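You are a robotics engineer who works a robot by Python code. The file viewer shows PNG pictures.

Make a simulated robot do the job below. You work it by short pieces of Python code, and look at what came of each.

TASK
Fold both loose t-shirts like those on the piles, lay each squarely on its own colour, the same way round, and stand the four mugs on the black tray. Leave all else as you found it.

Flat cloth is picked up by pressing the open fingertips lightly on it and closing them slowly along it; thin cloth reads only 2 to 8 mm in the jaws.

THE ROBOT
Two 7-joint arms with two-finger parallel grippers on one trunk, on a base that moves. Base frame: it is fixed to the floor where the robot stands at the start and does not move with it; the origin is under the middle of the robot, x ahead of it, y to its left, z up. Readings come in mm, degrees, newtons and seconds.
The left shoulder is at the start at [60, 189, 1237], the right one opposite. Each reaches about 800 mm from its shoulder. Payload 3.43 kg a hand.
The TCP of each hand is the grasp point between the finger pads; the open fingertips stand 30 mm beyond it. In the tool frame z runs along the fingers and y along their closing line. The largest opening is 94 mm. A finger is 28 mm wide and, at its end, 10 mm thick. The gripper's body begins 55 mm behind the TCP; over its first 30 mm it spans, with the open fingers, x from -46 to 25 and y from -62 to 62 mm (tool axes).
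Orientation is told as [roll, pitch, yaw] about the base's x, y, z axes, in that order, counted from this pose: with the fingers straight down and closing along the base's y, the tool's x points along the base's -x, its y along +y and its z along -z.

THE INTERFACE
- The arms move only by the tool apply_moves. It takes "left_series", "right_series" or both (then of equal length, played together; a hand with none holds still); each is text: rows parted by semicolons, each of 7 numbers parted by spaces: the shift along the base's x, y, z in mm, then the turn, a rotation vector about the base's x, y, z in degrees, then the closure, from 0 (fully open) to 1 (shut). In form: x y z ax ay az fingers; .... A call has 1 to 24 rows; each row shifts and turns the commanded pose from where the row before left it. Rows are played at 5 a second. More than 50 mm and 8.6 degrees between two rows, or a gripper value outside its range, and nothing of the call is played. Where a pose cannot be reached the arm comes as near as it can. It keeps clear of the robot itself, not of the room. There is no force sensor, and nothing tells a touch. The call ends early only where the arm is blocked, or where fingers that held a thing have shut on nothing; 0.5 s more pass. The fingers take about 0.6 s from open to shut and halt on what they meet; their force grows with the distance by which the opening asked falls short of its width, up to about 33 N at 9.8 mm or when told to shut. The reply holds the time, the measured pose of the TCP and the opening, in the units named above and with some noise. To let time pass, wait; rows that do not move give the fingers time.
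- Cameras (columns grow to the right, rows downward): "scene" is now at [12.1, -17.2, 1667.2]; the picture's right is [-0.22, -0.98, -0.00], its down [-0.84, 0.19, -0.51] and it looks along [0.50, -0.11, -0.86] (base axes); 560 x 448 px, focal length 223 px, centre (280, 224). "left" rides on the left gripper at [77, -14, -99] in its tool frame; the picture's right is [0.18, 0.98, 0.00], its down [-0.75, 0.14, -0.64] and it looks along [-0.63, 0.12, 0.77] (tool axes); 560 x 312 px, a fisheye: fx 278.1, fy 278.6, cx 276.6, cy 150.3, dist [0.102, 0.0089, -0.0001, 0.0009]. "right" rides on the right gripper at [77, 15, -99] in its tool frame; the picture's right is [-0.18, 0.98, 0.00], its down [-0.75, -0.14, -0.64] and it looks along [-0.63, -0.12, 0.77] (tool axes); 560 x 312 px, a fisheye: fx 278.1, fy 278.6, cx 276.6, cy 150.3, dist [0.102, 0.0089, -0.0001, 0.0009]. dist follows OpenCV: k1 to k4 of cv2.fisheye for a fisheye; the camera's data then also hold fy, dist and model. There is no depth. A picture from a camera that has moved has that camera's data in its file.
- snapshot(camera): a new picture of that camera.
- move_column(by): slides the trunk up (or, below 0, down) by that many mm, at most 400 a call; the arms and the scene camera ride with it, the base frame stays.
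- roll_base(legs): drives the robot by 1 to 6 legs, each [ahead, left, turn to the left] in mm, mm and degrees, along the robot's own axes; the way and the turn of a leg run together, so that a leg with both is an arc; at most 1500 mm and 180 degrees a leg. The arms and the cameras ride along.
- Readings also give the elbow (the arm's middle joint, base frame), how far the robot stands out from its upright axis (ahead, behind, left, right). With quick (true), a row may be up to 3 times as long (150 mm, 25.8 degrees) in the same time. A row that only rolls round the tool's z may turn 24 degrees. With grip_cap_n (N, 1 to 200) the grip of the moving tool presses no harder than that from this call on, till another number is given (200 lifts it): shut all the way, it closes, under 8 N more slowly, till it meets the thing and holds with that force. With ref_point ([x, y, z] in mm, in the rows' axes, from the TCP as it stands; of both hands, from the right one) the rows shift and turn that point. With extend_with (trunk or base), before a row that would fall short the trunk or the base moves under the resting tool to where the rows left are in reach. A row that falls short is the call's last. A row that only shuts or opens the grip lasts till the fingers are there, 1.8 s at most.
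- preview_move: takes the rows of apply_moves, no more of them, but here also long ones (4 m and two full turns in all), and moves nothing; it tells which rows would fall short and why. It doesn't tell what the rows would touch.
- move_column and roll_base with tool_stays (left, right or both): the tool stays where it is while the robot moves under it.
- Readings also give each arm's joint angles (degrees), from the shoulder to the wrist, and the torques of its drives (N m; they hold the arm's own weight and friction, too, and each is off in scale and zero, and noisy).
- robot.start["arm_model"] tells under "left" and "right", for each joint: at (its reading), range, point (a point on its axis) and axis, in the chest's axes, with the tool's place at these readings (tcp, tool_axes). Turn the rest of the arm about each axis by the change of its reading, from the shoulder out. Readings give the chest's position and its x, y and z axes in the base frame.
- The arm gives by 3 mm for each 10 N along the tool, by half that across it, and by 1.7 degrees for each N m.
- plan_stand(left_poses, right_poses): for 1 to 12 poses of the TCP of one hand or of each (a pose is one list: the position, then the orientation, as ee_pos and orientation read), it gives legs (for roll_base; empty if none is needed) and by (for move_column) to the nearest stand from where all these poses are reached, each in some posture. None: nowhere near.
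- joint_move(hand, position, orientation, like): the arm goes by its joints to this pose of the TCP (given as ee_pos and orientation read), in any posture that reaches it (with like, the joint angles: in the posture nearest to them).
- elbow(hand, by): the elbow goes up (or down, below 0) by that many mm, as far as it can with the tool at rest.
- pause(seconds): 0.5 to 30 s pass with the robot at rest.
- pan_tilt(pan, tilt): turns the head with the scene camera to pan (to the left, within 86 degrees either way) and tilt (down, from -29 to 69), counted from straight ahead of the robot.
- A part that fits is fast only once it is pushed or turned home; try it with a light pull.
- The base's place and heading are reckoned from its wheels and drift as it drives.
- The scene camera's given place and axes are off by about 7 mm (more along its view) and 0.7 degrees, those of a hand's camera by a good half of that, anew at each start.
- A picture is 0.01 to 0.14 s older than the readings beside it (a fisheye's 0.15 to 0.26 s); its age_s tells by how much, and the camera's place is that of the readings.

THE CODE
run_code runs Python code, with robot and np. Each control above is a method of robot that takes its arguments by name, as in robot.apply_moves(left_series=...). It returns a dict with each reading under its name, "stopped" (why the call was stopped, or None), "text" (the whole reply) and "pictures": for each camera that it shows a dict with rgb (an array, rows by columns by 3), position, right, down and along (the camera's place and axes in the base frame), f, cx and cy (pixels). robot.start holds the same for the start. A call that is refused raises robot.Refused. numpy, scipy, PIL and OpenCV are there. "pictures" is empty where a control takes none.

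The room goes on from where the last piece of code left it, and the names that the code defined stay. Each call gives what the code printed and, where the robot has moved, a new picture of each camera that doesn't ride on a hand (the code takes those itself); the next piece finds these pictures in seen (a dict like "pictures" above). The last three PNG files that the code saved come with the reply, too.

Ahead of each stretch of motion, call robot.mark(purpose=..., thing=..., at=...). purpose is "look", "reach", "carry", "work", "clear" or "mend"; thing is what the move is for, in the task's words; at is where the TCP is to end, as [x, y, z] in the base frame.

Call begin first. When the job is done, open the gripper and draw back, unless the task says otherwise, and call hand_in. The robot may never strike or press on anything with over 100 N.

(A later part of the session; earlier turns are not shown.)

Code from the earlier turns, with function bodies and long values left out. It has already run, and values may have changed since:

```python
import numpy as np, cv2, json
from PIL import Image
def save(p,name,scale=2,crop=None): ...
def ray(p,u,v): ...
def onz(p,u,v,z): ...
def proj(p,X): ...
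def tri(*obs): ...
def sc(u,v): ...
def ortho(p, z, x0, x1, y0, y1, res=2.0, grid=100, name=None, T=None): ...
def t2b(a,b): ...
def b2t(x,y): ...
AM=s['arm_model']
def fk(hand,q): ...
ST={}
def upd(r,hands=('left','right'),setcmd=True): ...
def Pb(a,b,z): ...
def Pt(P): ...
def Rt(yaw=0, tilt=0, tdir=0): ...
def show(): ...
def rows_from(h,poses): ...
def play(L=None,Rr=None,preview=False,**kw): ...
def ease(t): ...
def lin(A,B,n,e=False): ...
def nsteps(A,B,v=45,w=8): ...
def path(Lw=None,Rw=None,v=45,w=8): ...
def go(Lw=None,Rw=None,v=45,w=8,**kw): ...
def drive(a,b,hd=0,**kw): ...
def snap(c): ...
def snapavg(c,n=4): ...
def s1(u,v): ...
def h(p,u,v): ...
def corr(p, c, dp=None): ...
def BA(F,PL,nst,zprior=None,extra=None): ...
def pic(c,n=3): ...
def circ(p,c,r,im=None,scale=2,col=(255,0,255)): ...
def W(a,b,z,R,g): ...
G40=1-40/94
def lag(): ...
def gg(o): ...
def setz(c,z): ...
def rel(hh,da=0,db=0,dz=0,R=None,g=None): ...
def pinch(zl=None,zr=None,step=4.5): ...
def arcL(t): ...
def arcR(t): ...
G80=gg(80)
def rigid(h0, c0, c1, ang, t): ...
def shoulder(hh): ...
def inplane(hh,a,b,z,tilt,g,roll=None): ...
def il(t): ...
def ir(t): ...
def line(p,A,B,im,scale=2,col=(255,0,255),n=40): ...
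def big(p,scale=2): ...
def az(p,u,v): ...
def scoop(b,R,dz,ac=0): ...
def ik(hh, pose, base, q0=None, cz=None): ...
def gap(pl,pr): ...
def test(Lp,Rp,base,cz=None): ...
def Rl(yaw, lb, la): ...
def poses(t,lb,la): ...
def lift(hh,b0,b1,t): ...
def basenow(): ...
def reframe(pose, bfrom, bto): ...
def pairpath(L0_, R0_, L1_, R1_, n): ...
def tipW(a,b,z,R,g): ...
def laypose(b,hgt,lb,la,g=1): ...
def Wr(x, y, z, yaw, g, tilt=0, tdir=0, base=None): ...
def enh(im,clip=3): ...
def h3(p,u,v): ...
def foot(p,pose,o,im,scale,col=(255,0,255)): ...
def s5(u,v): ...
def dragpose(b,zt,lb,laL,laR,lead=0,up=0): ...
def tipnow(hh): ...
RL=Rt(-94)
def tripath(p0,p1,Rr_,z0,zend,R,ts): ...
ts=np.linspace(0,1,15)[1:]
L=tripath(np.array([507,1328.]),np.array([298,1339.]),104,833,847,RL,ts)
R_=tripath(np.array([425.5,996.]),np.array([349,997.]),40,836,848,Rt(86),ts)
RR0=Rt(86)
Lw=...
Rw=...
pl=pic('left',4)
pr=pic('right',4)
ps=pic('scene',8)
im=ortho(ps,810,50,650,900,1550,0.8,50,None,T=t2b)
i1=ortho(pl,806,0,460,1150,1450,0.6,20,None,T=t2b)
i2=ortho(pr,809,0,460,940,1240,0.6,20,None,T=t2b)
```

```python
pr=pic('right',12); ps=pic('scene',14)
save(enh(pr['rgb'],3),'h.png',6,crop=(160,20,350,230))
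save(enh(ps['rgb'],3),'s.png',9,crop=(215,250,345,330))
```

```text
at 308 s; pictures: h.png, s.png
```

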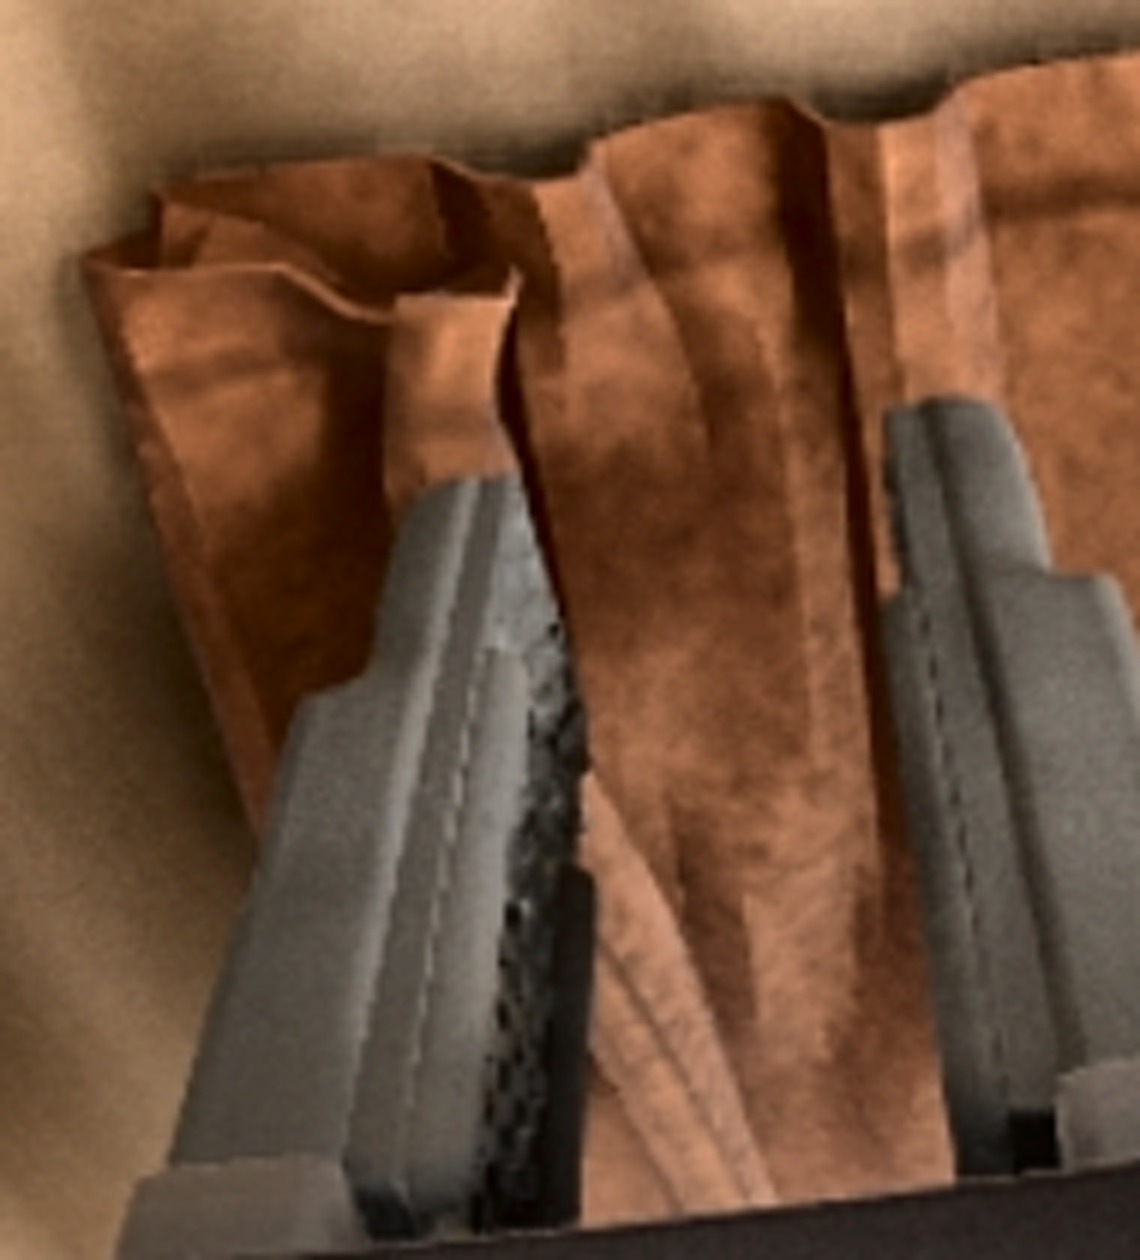

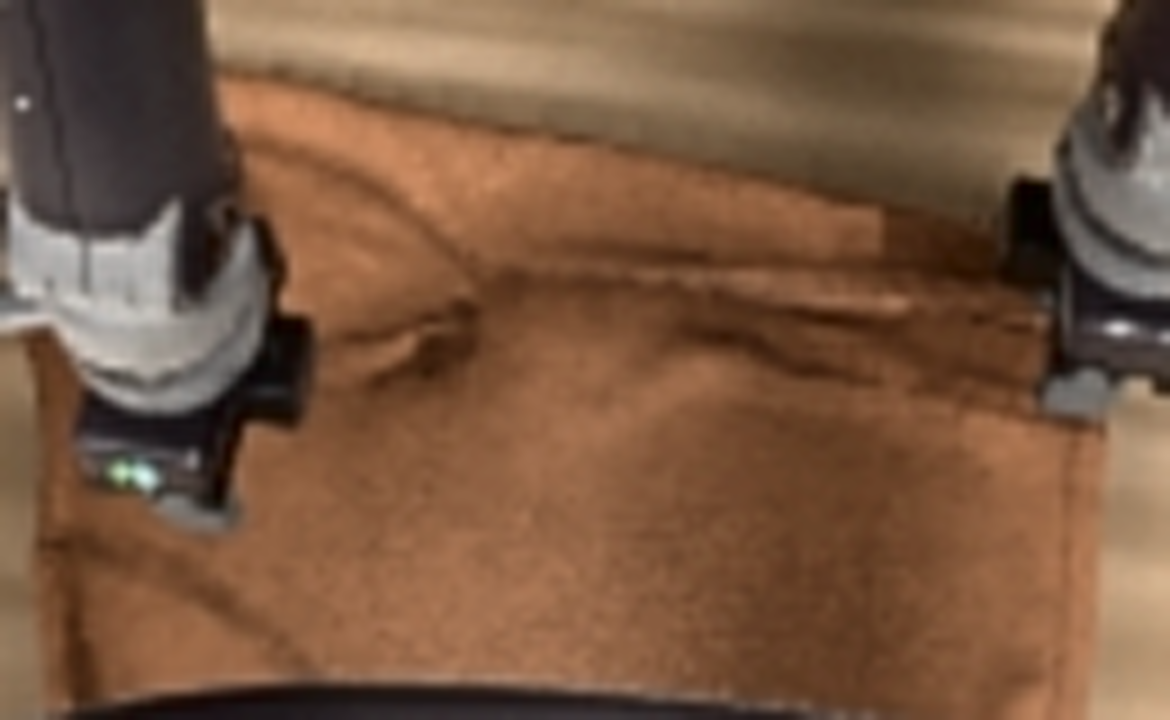

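```python
robot.mark(purpose='reach',thing='orange t-shirt, near sleeve and near hem corner',at=Pb(90,1348,831).round().tolist())
r=drive(-200,1168,1.3)
RRn=Rt(83,2.8,-7)
go(None,[W(112,1024,876,RRn,gg(32))],v=30)
show()
pl=pic('left',6); pr=pic('right',6); ps=pic('scene',8)
Image.fromarray(np.vstack([enh(big(pl),2),enh(big(pr),2)])).save('h.png')
im=ortho(ps,808,0,500,900,1550,0.7,50,None,T=t2b); Image.fromarray(enh(im,2)).save('s.png')
i1=ortho(pl,804,0,240,1220,1440,0.4,20,None,T=t2b); i2=ortho(pr,807,0,240,940,1160,0.4,20,None,T=t2b)
Image.fromarray(np.hstack([i1,i2])).save('o.png')
```

```text
left tab [  84.1 1343.9  889.1] [  0.1  -0.1 -94.1] open 40.3 q [-4.5, 39.3, 38.1, 116.4, -0.4, -14.1, -90.4]
right tab [ 111.6 1023.8  876.2] [-3.1  0.1 82.9] open 30.2 q [-9.5, 31.1, 54.8, 100.9, 6.4, -9.9, -78.5]
base tab [-206.1 1162.9] 1.0 chest z 1241.5 t 310.4 stopped None out [380.0, 240.0, 280.0, 260.0]
at 310 s; pictures: scene, h.png, s.png, o.png
```

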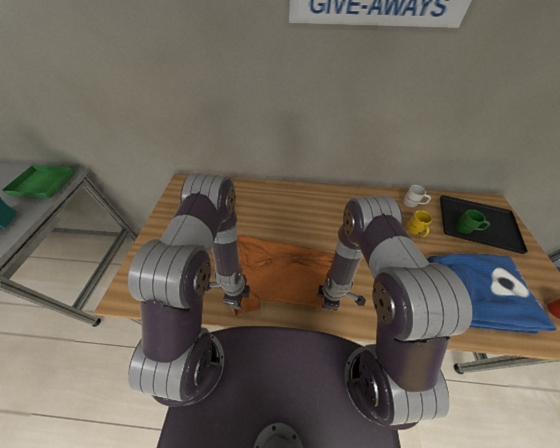

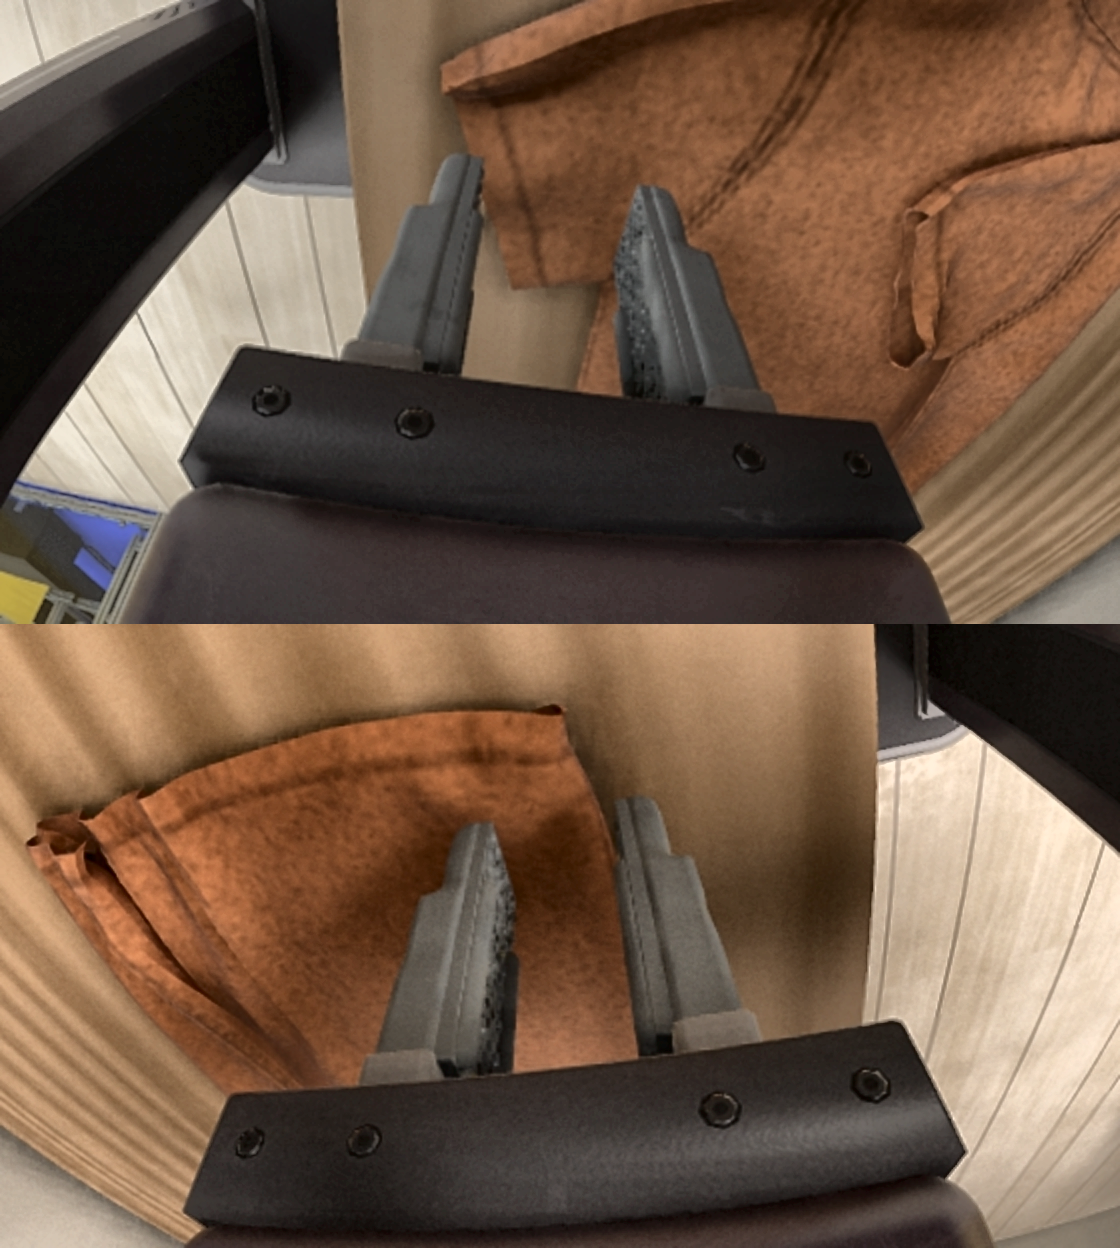

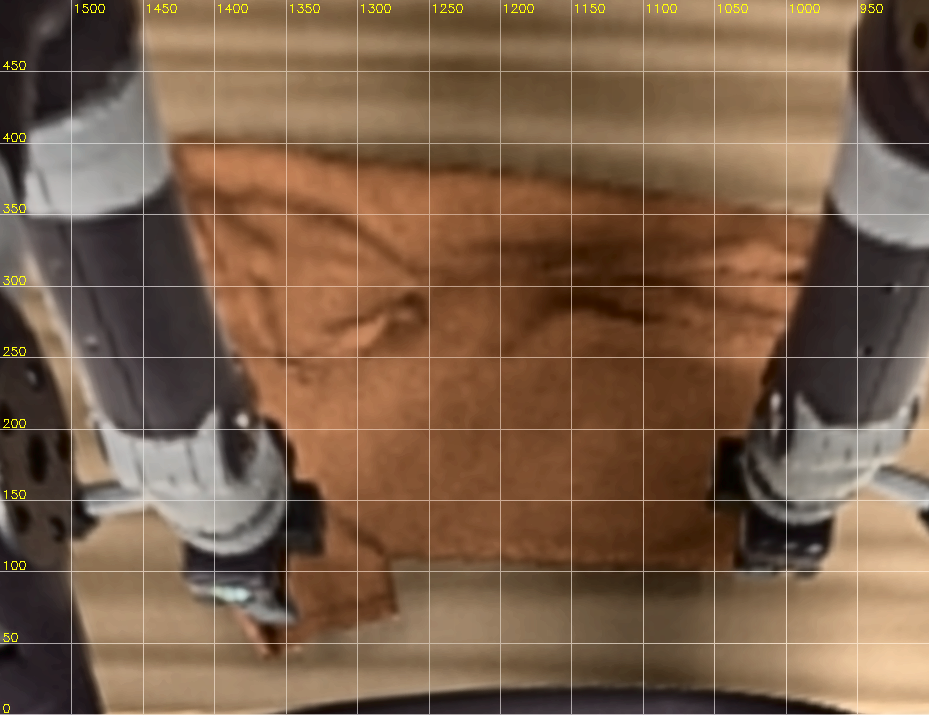

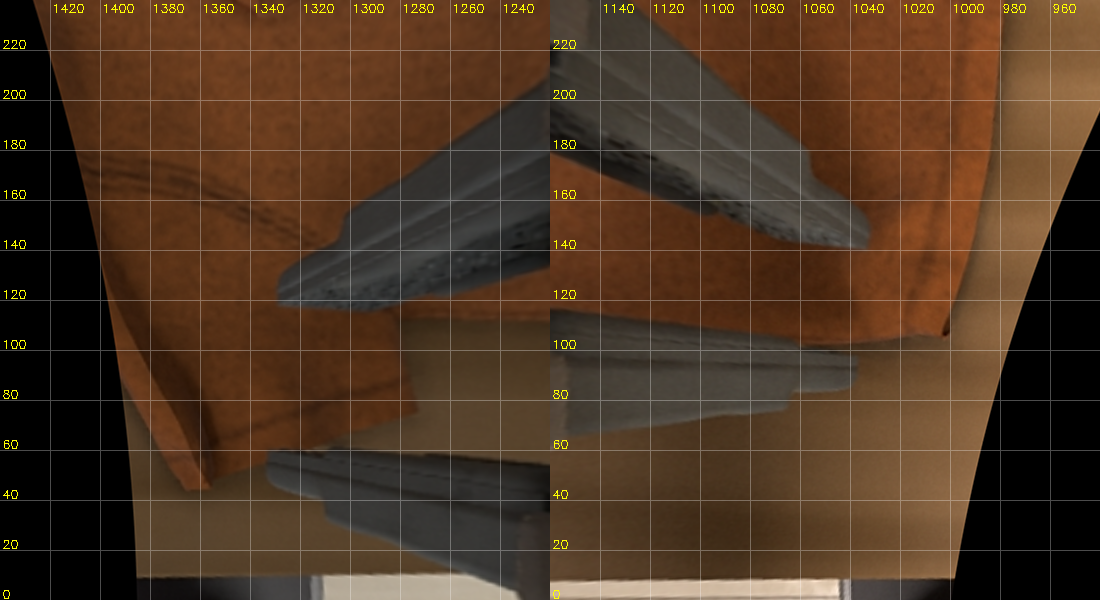

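```python
RL=Rt(-95); RRn=Rt(87,2.8,-3)
Lw=[W(90,1341,843,RL,G40),W(90,1341,831.2,RL,G40)]
Rw=[W(115,1026,845,RRn,gg(30)),W(115,1026,833.3,RRn,gg(30))]
go(Lw,Rw,v=[25,6])
lag()
pr=pic('right',4); pl=pic('left',4)
Image.fromarray(np.vstack([enh(big(pl),2),enh(big(pr),2)])).save('h0.png')
```

```text
left lag [-0.2  0.1  1.1] tq [0.34, -14.24, -4.72, 1.75, 0.28, 0.1, 0.15]
right lag [-0.5  0.4  0.8] tq [-0.27, -11.65, -4.56, 0.27, -0.04, 0.02, 0.05]
at 312 s; pictures: scene, h0.png
```

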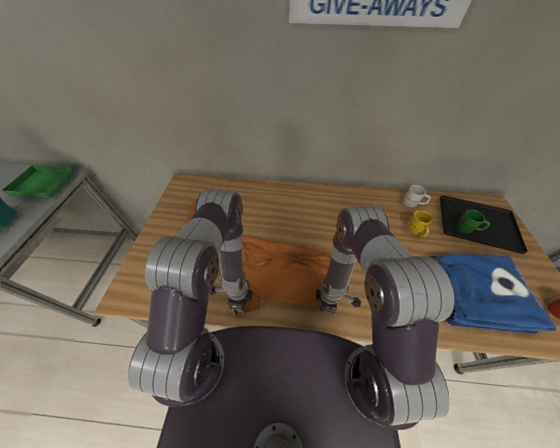

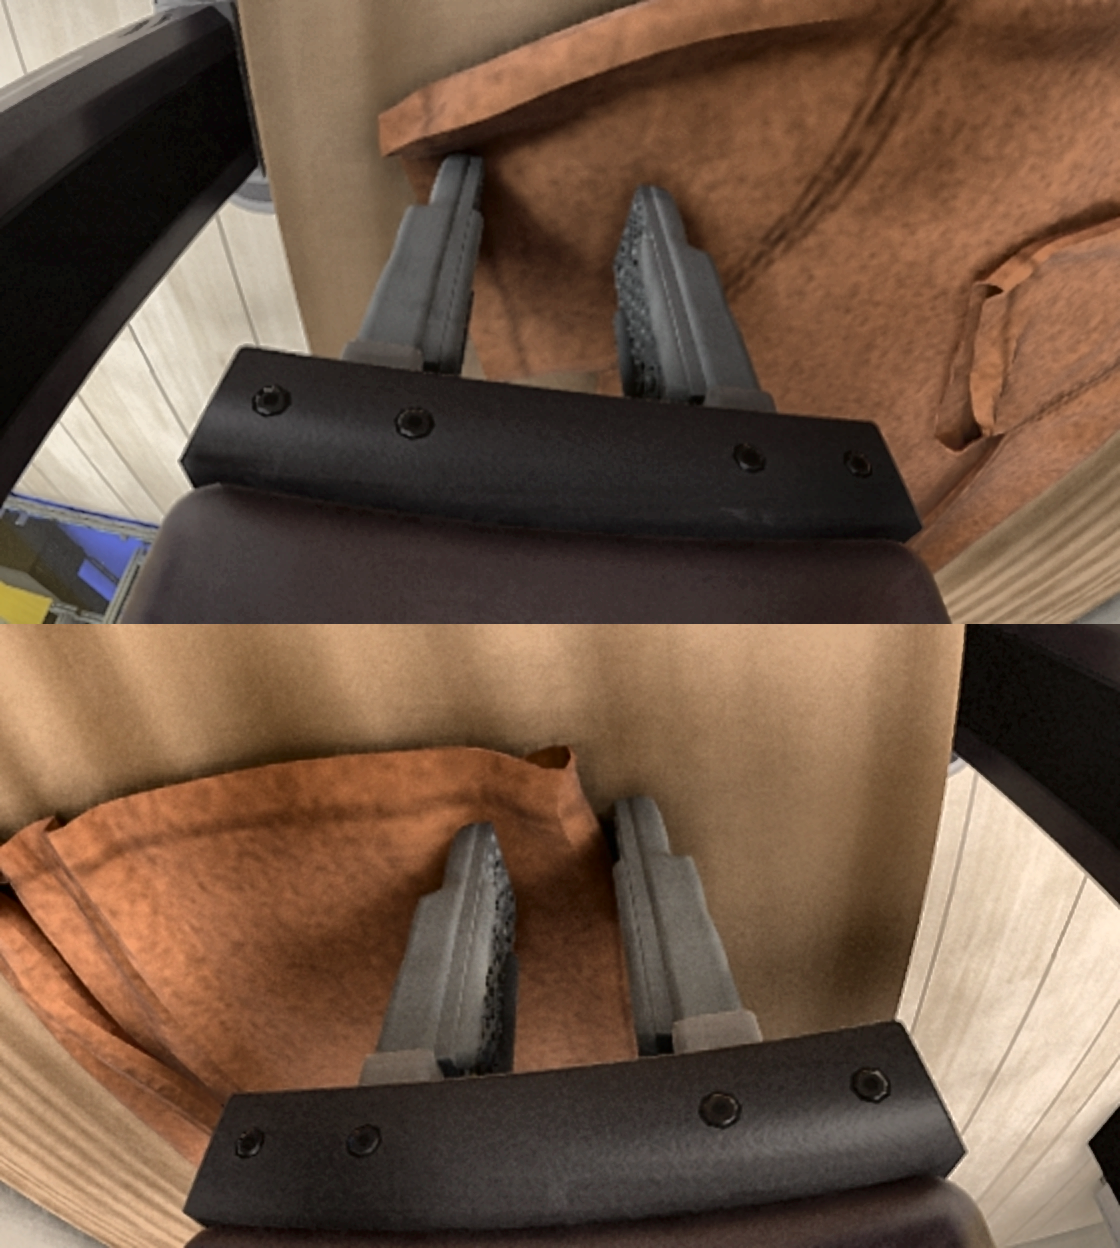

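```python
robot.mark(purpose='work',thing='orange t-shirt, pinch near side and draw it flat',at=Pb(76,1343,838).round().tolist())
pinch(830.2,832.0,step=6)
print(ST['left_opening'],ST['right_opening'],ST['time']); lag()
if ST['left_opening']>2 and ST['right_opening']>2:
    go([W(86,1342,836,RL,1),W(77,1343,838,RL,1)],[W(112,1026,839,Rt(86),1),W(106,1026,840,Rt(85),1)],v=8)
show()
pl=pic('left',6); pr=pic('right',6); ps=pic('scene',8)
Image.fromarray(np.vstack([enh(big(pl),2),enh(big(pr),2)])).save('h.png')
im=ortho(ps,808,0,500,900,1550,0.7,50,None,T=t2b); Image.fromarray(enh(im,2)).save('s.png')
```

```text
3.7 3.8 318.6
left lag [-0.4 -0.2  1.9] tq [0.55, -13.78, -4.7, 1.52, 0.29, 0.1, 0.11]
right lag [0.6 0.5 2.5] tq [-0.2, -8.67, -3.12, 0.86, -0.06, 0.47, 0.03]
left tab [  76.7 1343.1  838. ] [  0.1  -0.1 -94.9] open 3.5 q [-4.8, 49.0, 41.2, 108.5, -0.4, -18.8, -91.0]
right tab [ 105.  1025.6  839.6] [-0.1 -0.1 84.9] open 3.2 q [-9.2, 39.0, 55.6, 94.1, -0.2, -8.9, -74.3]
base tab [-206.1 1162.9] 1.0 chest z 1241.7 t 320.2 stopped None out [400.0, 240.0, 280.0, 260.0]
at 320 s; pictures: scene, h.png, s.png
```

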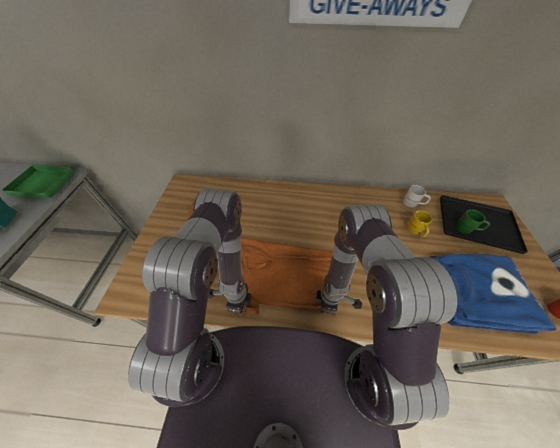

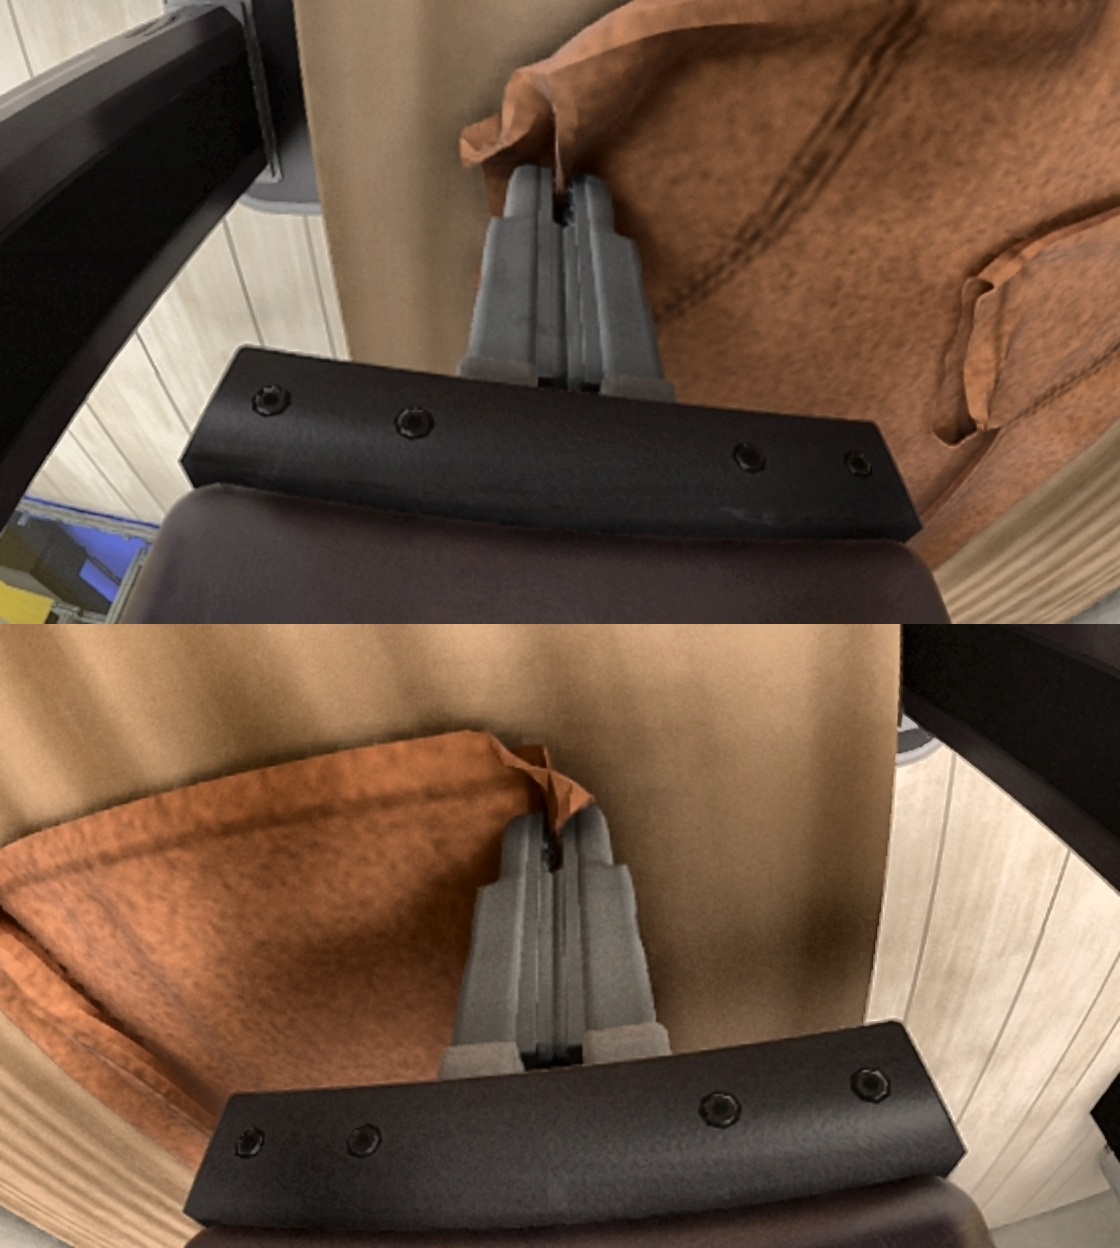

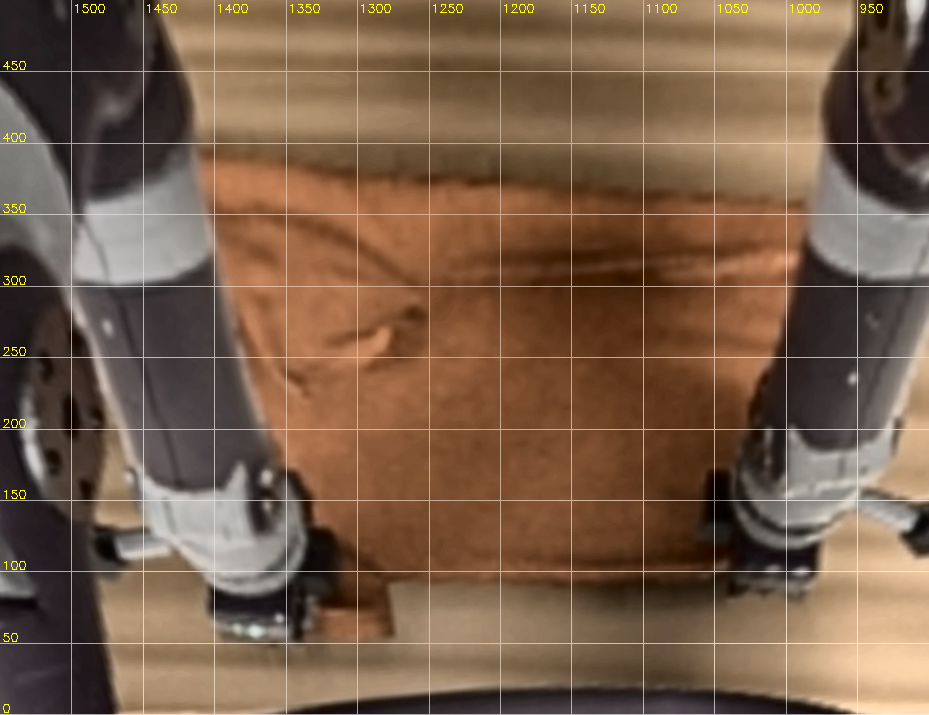

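```python
robot.mark(purpose='work',thing='orange t-shirt, fold near side in',at=Pb(277,1329,852).round().tolist())
L=tripath(np.array([77,1343.]),np.array([277,1329.]),100,833,852,RL,ts)
R_=tripath(np.array([106,1026.]),np.array([194,1017.]),44,836,849,Rt(85),ts)
play(L,R_,preview=True)
play(L,R_)
show()
pl=pic('left',4); pr=pic('right',4); ps=pic('scene',6)
Image.fromarray(np.vstack([enh(big(pl),2),enh(big(pr),2)])).save('h.png')
im=ortho(ps,812,0,500,900,1550,0.7,50,None,T=t2b); Image.fromarray(enh(im,2)).save('s.png')
i1=ortho(pl,810,100,460,1150,1450,0.6,20,None,T=t2b); i2=ortho(pr,812,100,460,940,1240,0.6,20,None,T=t2b)
Image.fromarray(np.hstack([i1,i2])).save('o.png')
```

```text
every row is in reach
left tab [ 276.2 1329.8  851.6] [  0.    0.  -94.9] open 3.5 q [-5.0, 63.4, 17.5, 80.1, -0.1, 18.8, -91.0]
right tab [ 192.7 1016.6  848.6] [-0.1  0.  84.9] open 3.0 q [-5.0, 46.1, 42.1, 86.4, -0.6, 5.2, -78.0]
base tab [-206.1 1162.9] 1.0 chest z 1240.2 t 323.6 stopped None out [530.0, 240.0, 260.0, 260.0]
at 324 s; pictures: scene, h.png, s.png, o.png
```

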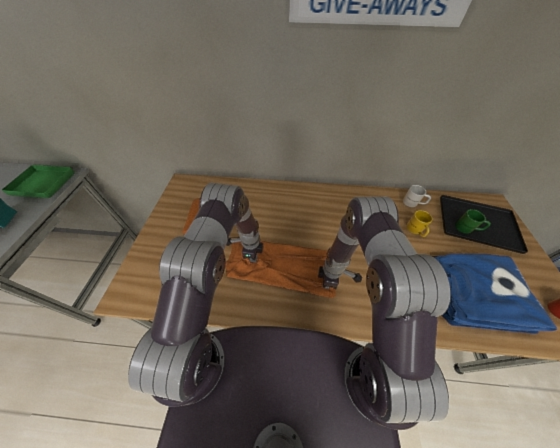

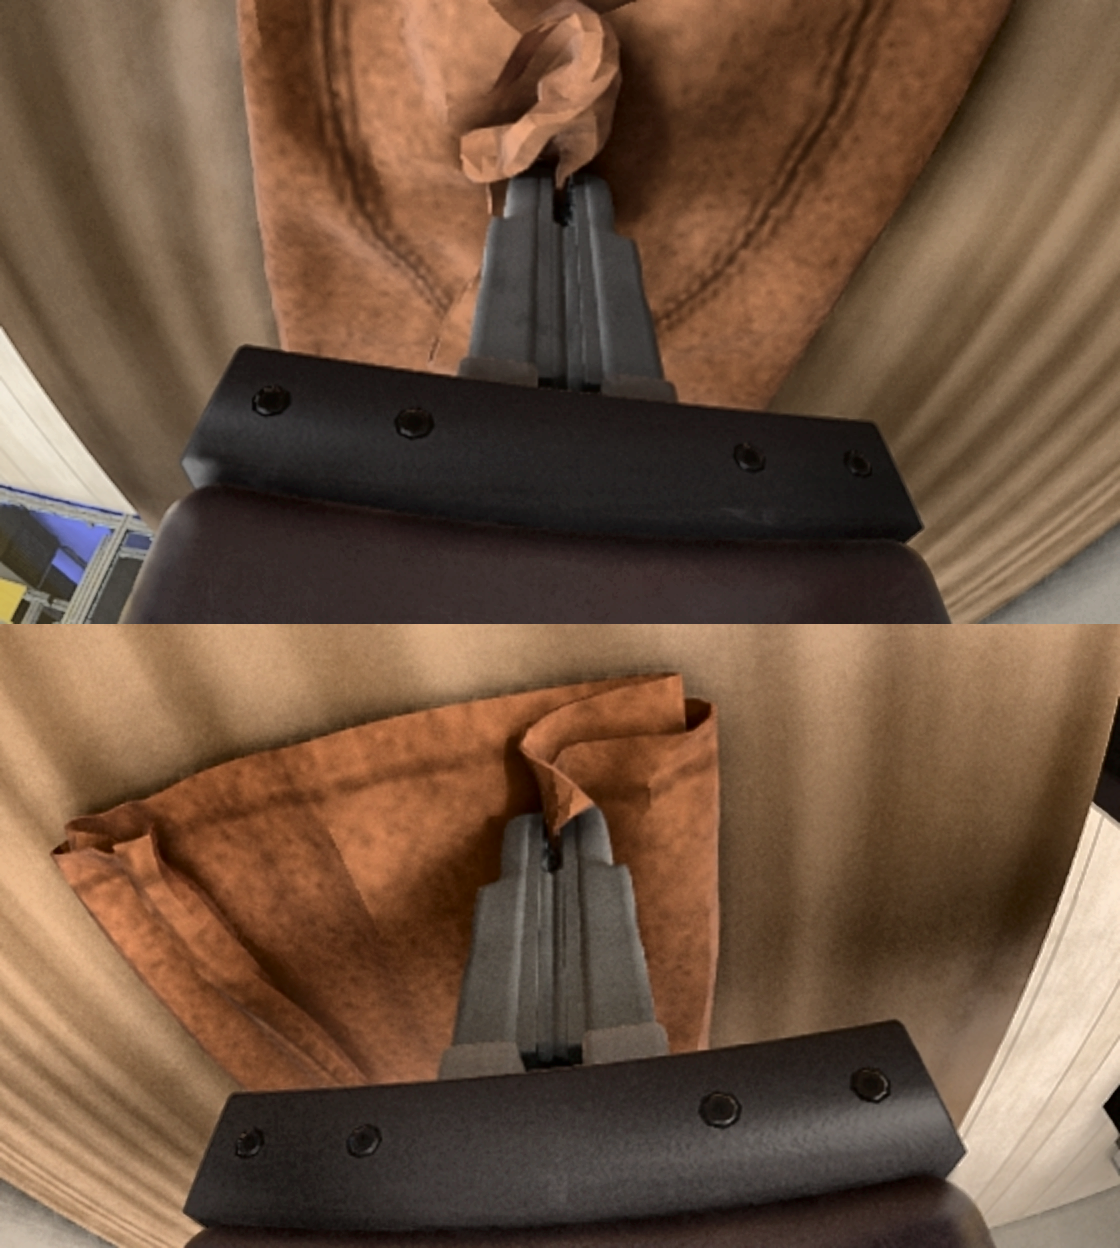

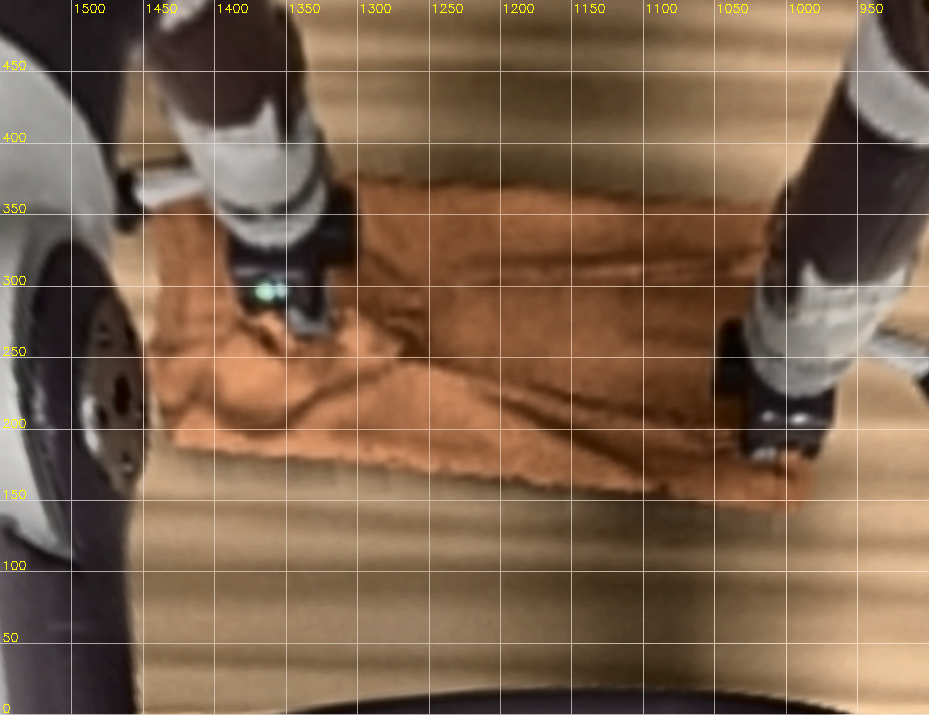

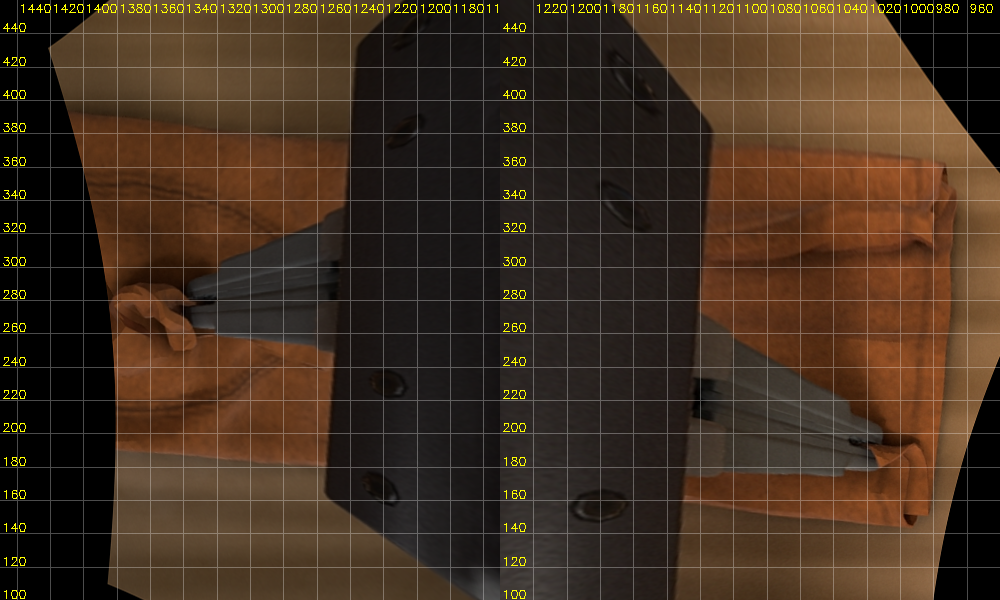

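```python
robot.mark(purpose='work',thing='orange t-shirt, smooth the folded near side',at=Pb(350,1335,851).round().tolist())
RR0=Rt(85)
Lw=[W(279,1329,852,RL,1),W(280,1331,854,RL,gg(30)),W(279,1336,854,RL,gg(68)),W(279,1339,850,RL,gg(68)),W(314,1337,849.5,RL,gg(68)),W(348,1334,851,RL,gg(68)),W(352,1360,915,RL,G80)]
Rw=[W(213,1015,849,RR0,1),W(216,1015,850,RR0,gg(16)),W(220,1014,851.5,RR0,gg(28)),W(226,1014,851.5,RR0,gg(28)),W(243,1012,851,RR0,gg(28)),W(260,1011,851,RR0,gg(28)),W(262,1030,915,RR0,G80)]
go(Lw,Rw,v=[12,30,30,10,15,15,35])
show()
pl=pic('left',4); pr=pic('right',4); ps=pic('scene',8)
Image.fromarray(np.vstack([enh(big(pl),2),enh(big(pr),2)])).save('h.png')
im=ortho(ps,812,0,500,900,1550,0.7,50,None,T=t2b); Image.fromarray(enh(im,2)).save('s.png')
i1=ortho(pl,810,100,460,1200,1500,0.6,20,None,T=t2b); i2=ortho(pr,812,100,460,940,1240,0.6,20,None,T=t2b)
Image.fromarray(np.hstack([i1,i2])).save('o.png')
```

```text
left tab [ 351.7 1360.9  914.3] [ -0.1   0.1 -94.9] open 79.7 q [-1.0, 65.8, 8.8, 67.9, -0.2, 37.4, -95.0]
right tab [ 260.7 1029.6  914.7] [-0.2  0.1 84.9] open 80.2 q [-5.8, 43.0, 33.6, 81.9, -0.4, 21.2, -77.4]
base tab [-206.1 1162.9] 1.0 chest z 1240.1 t 326.8 stopped None out [620.0, 240.0, 280.0, 260.0]
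at 327 s; pictures: scene, h.png, s.png, o.png
```

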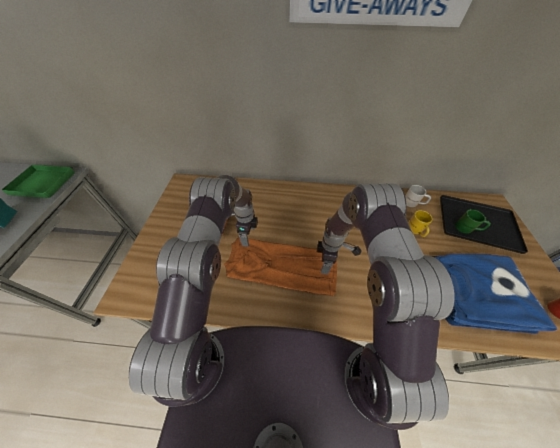

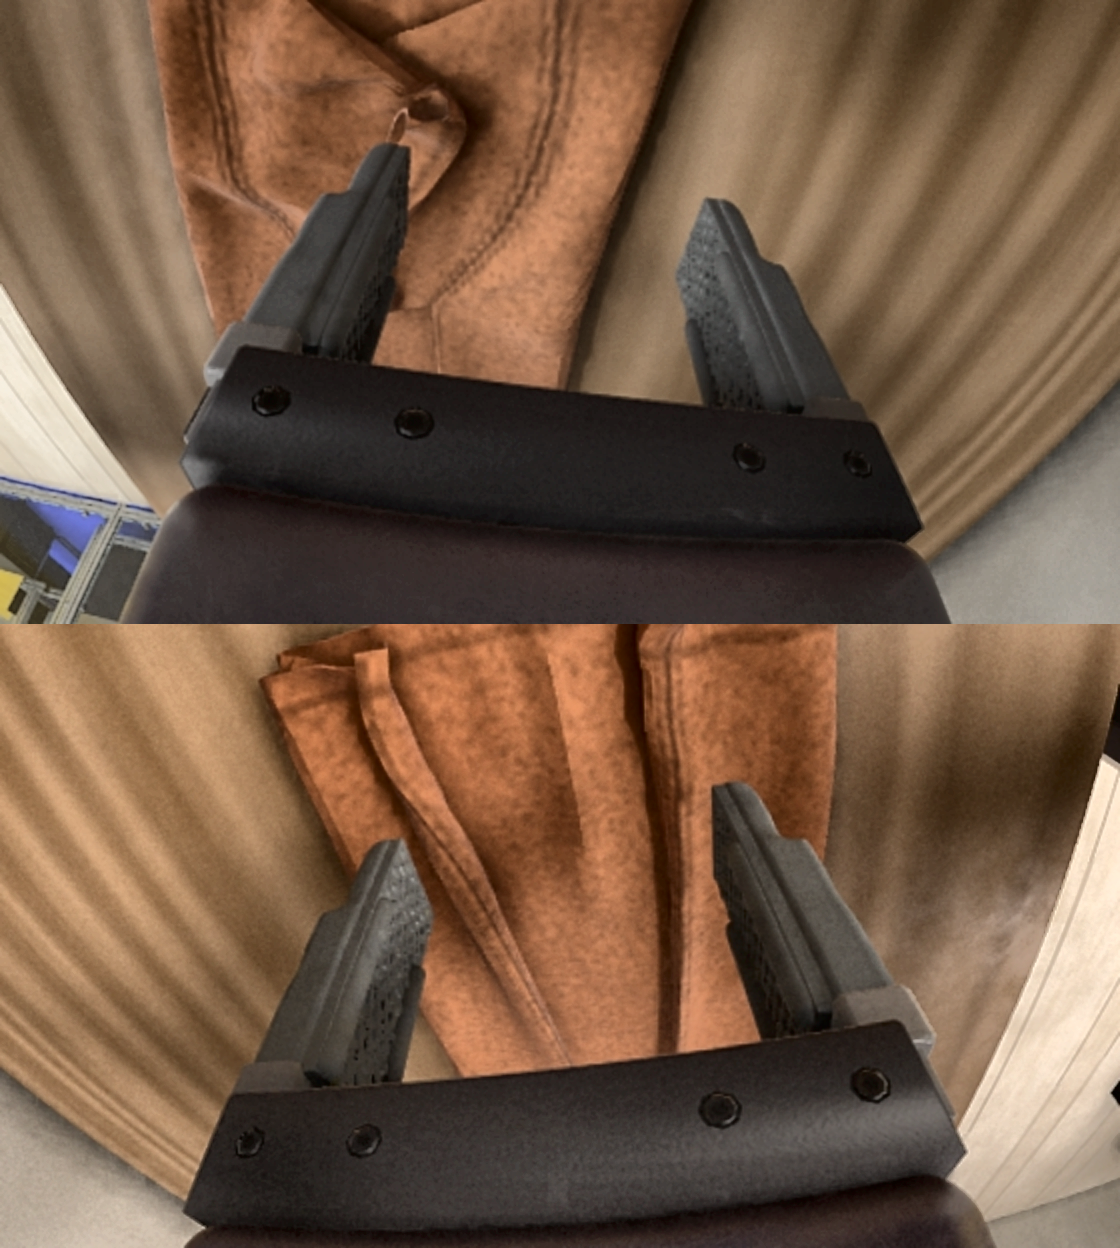

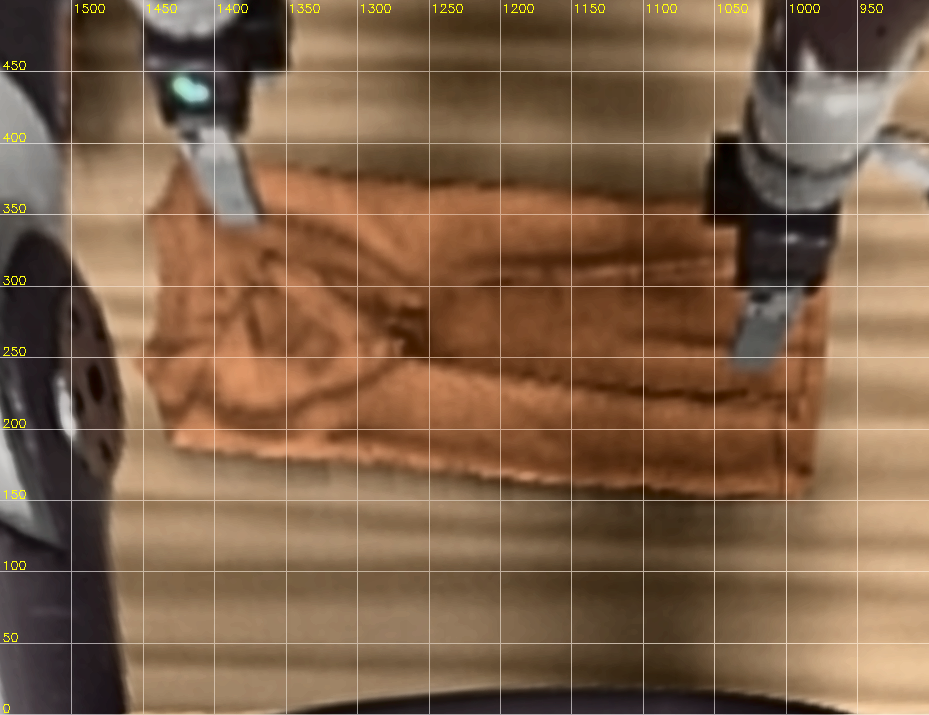

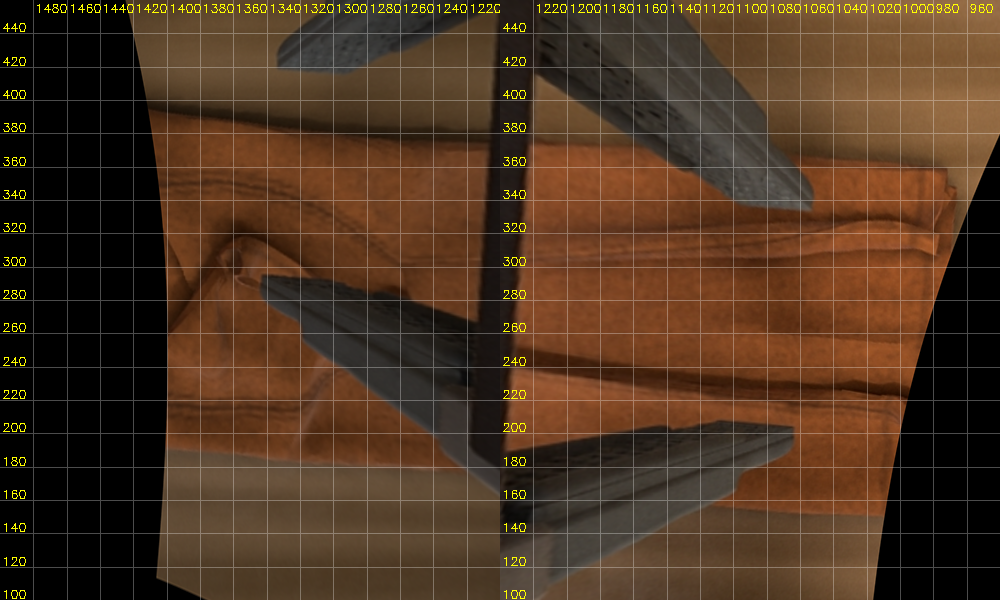

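```python
c0=(273,1210); ang=94
base=basenow()
for tl,tr in [(0,0),(0,12),(0,20),(10,20)]:
  for bc in (1250,1300,1340):
    c1=(194,bc)
    L0=tipW(279,1360,806,Rt(-94,tl,86),0); R0p=tipW(288,1030,809,Rt(86,tr,-94),0)
    print('tilt',tl,tr,'bc',bc,Pt(rigid(L0,c0,c1,ang,1)[0]).round(),Pt(rigid(R0p,c0,c1,ang,1)[0]).round())
    test(rigid(L0,c0,c1,ang,1),rigid(R0p,c0,c1,ang,1),base)
print([AM[h]['range'] for h in AM if h in('left','right')])
```

```text
tilt 0 0 bc 1250 [  44. 1246.  836.] [ 373. 1278.  839.]
(np.float64(-206.12319191195508), np.float64(1162.9442633918566), np.float64(1.0)) None L 0 [-30.0, 39.0, 57.0, 98.0, 0.0, -14.0, 29.0] x [250.  81.] R 26 [-30.0, 106.0, -12.0, 25.0, 0.0, 55.0, -150.0] gap 113
tilt 0 0 bc 1300 [  44. 1296.  836.] [ 373. 1328.  839.]
(np.float64(-206.12319191195508), np.float64(1162.9442633918566), np.float64(1.0)) None L 0 [-17.0, 39.0, 59.0, 100.0, 0.0, -18.0, 16.0] x [251. 131.] R 44 [-33.0, 108.0, -12.0, 20.0, 0.0, 55.0, -146.0] gap 132
tilt 0 0 bc 1340 [  44. 1336.  836.] [ 373. 1368.  839.]
(np.float64(-206.12319191195508), np.float64(1162.9442633918566), np.float64(1.0)) None L 0 [-6.0, 38.0, 60.0, 101.0, 0.0, -19.0, 5.0] x [251. 171.] R 61 [-36.0, 108.0, -12.0, 20.0, 0.0, 53.0, -143.0] gap 149
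tilt 0 12 bc 1250 [  44. 1246.  836.] [ 366. 1278.  838.]
(np.float64(-206.12319191195508), np.float64(1162.9442633918566), np.float64(1.0)) None L 0 [-30.0, 39.0, 57.0, 98.0, 0.0, -14.0, 29.0] x [250.  81.] R 0 [-32.0, 103.0, -5.0, 24.0, -9.0, 49.0, -142.0] gap 99
tilt 0 12 bc 1300 [  44. 1296.  836.] [ 366. 1328.  838.]
(np.float64(-206.12319191195508), np.float64(1162.9442633918566), np.float64(1.0)) None L 0 [-17.0, 39.0, 59.0, 100.0, 0.0, -18.0, 16.0] x [251. 131.] R 19 [-36.0, 110.0, -12.0, 20.0, -9.0, 50.0, -138.0] gap 118
tilt 0 12 bc 1340 [  44. 1336.  836.] [ 366. 1368.  838.]
(np.float64(-206.12319191195508), np.float64(1162.9442633918566), np.float64(1.0)) None L 0 [-6.0, 38.0, 60.0, 101.0, 0.0, -19.0, 5.0] x [251. 171.] R 37 [-39.0, 109.0, -12.0, 20.0, -10.0, 48.0, -135.0] gap 133
tilt 0 20 bc 1250 [  44. 1246.  836.] [ 362. 1278.  837.]
(np.float64(-206.12319191195508), np.float64(1162.9442633918566), np.float64(1.0)) None L 0 [-30.0, 39.0, 57.0, 98.0, 0.0, -14.0, 29.0] x [250.  81.] R 0 [-34.0, 87.0, 12.0, 35.0, -22.0, 32.0, -128.0] gap 81
tilt 0 20 bc 1300 [  44. 1296.  836.] [ 362. 1328.  837.]
(np.float64(-206.12319191195508), np.float64(1162.9442633918566), np.float64(1.0)) None L 0 [-17.0, 39.0, 59.0, 100.0, 0.0, -18.0, 16.0] x [251. 131.] R 4 [-38.0, 111.0, -12.0, 20.0, -17.0, 47.0, -131.0] gap 108
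tilt 0 20 bc 1340 [  44. 1336.  836.] [ 362. 1368.  837.]
(np.float64(-206.12319191195508), np.float64(1162.9442633918566), np.float64(1.0)) None L 0 [-6.0, 38.0, 60.0, 101.0, 0.0, -19.0, 5.0] x [251. 171.] R 23 [-41.0, 111.0, -12.0, 20.0, -18.0, 44.0, -128.0] gap 122
tilt 10 20 bc 1250 [  49. 1246.  836.] [ 362. 1278.  837.]
(np.float64(-206.12319191195508), np.float64(1162.9442633918566), np.float64(1.0)) None L 0 [-25.0, 29.0, 75.0, 76.0, 24.0, 10.0, 1.0] x [255.  81.] R 0 [-34.0, 87.0, 12.0, 35.0, -22.0, 32.0, -128.0] gap 93
tilt 10 20 bc 1300 [  49. 1296.  836.] [ 362. 1328.  837.]
(np.float64(-206.12319191195508), np.float64(1162.9442633918566), np.float64(1.0)) None L 0 [-14.0, 28.0, 76.0, 80.0, 19.0, 7.0, -6.0] x [256. 131.] R 4 [-38.0, 111.0, -12.0, 20.0, -17.0, 47.0, -131.0] gap 103
tilt 10 20 bc 1340 [  49. 1336.  836.] [ 362. 1368.  837.]
(np.float64(-206.12319191195508), np.float64(1162.9442633918566), np.float64(1.0)) None L 0 [-5.0, 45.0, 49.0, 101.0, -8.0, -4.0, 12.0] x [257. 171.] R 23 [-41.0, 111.0, -12.0, 20.0, -18.0, 44.0, -128.0] gap 104
[[[-129.0, 129.0], [-18.0, 155.0], [-26.0, 95.0], [2.0, 147.0], [-164.0, 164.0], [-115.0, 55.0], [-172.0, 172.0]], [[-129.0, 129.0], [-18.0, 155.0], [-26.0, 95.0], [2.0, 147.0], [-164.0, 164.0], [-115.0, 55.0], [-172.0, 172.0]]]
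at 327 s; pictures: none, as the robot has not moved
```

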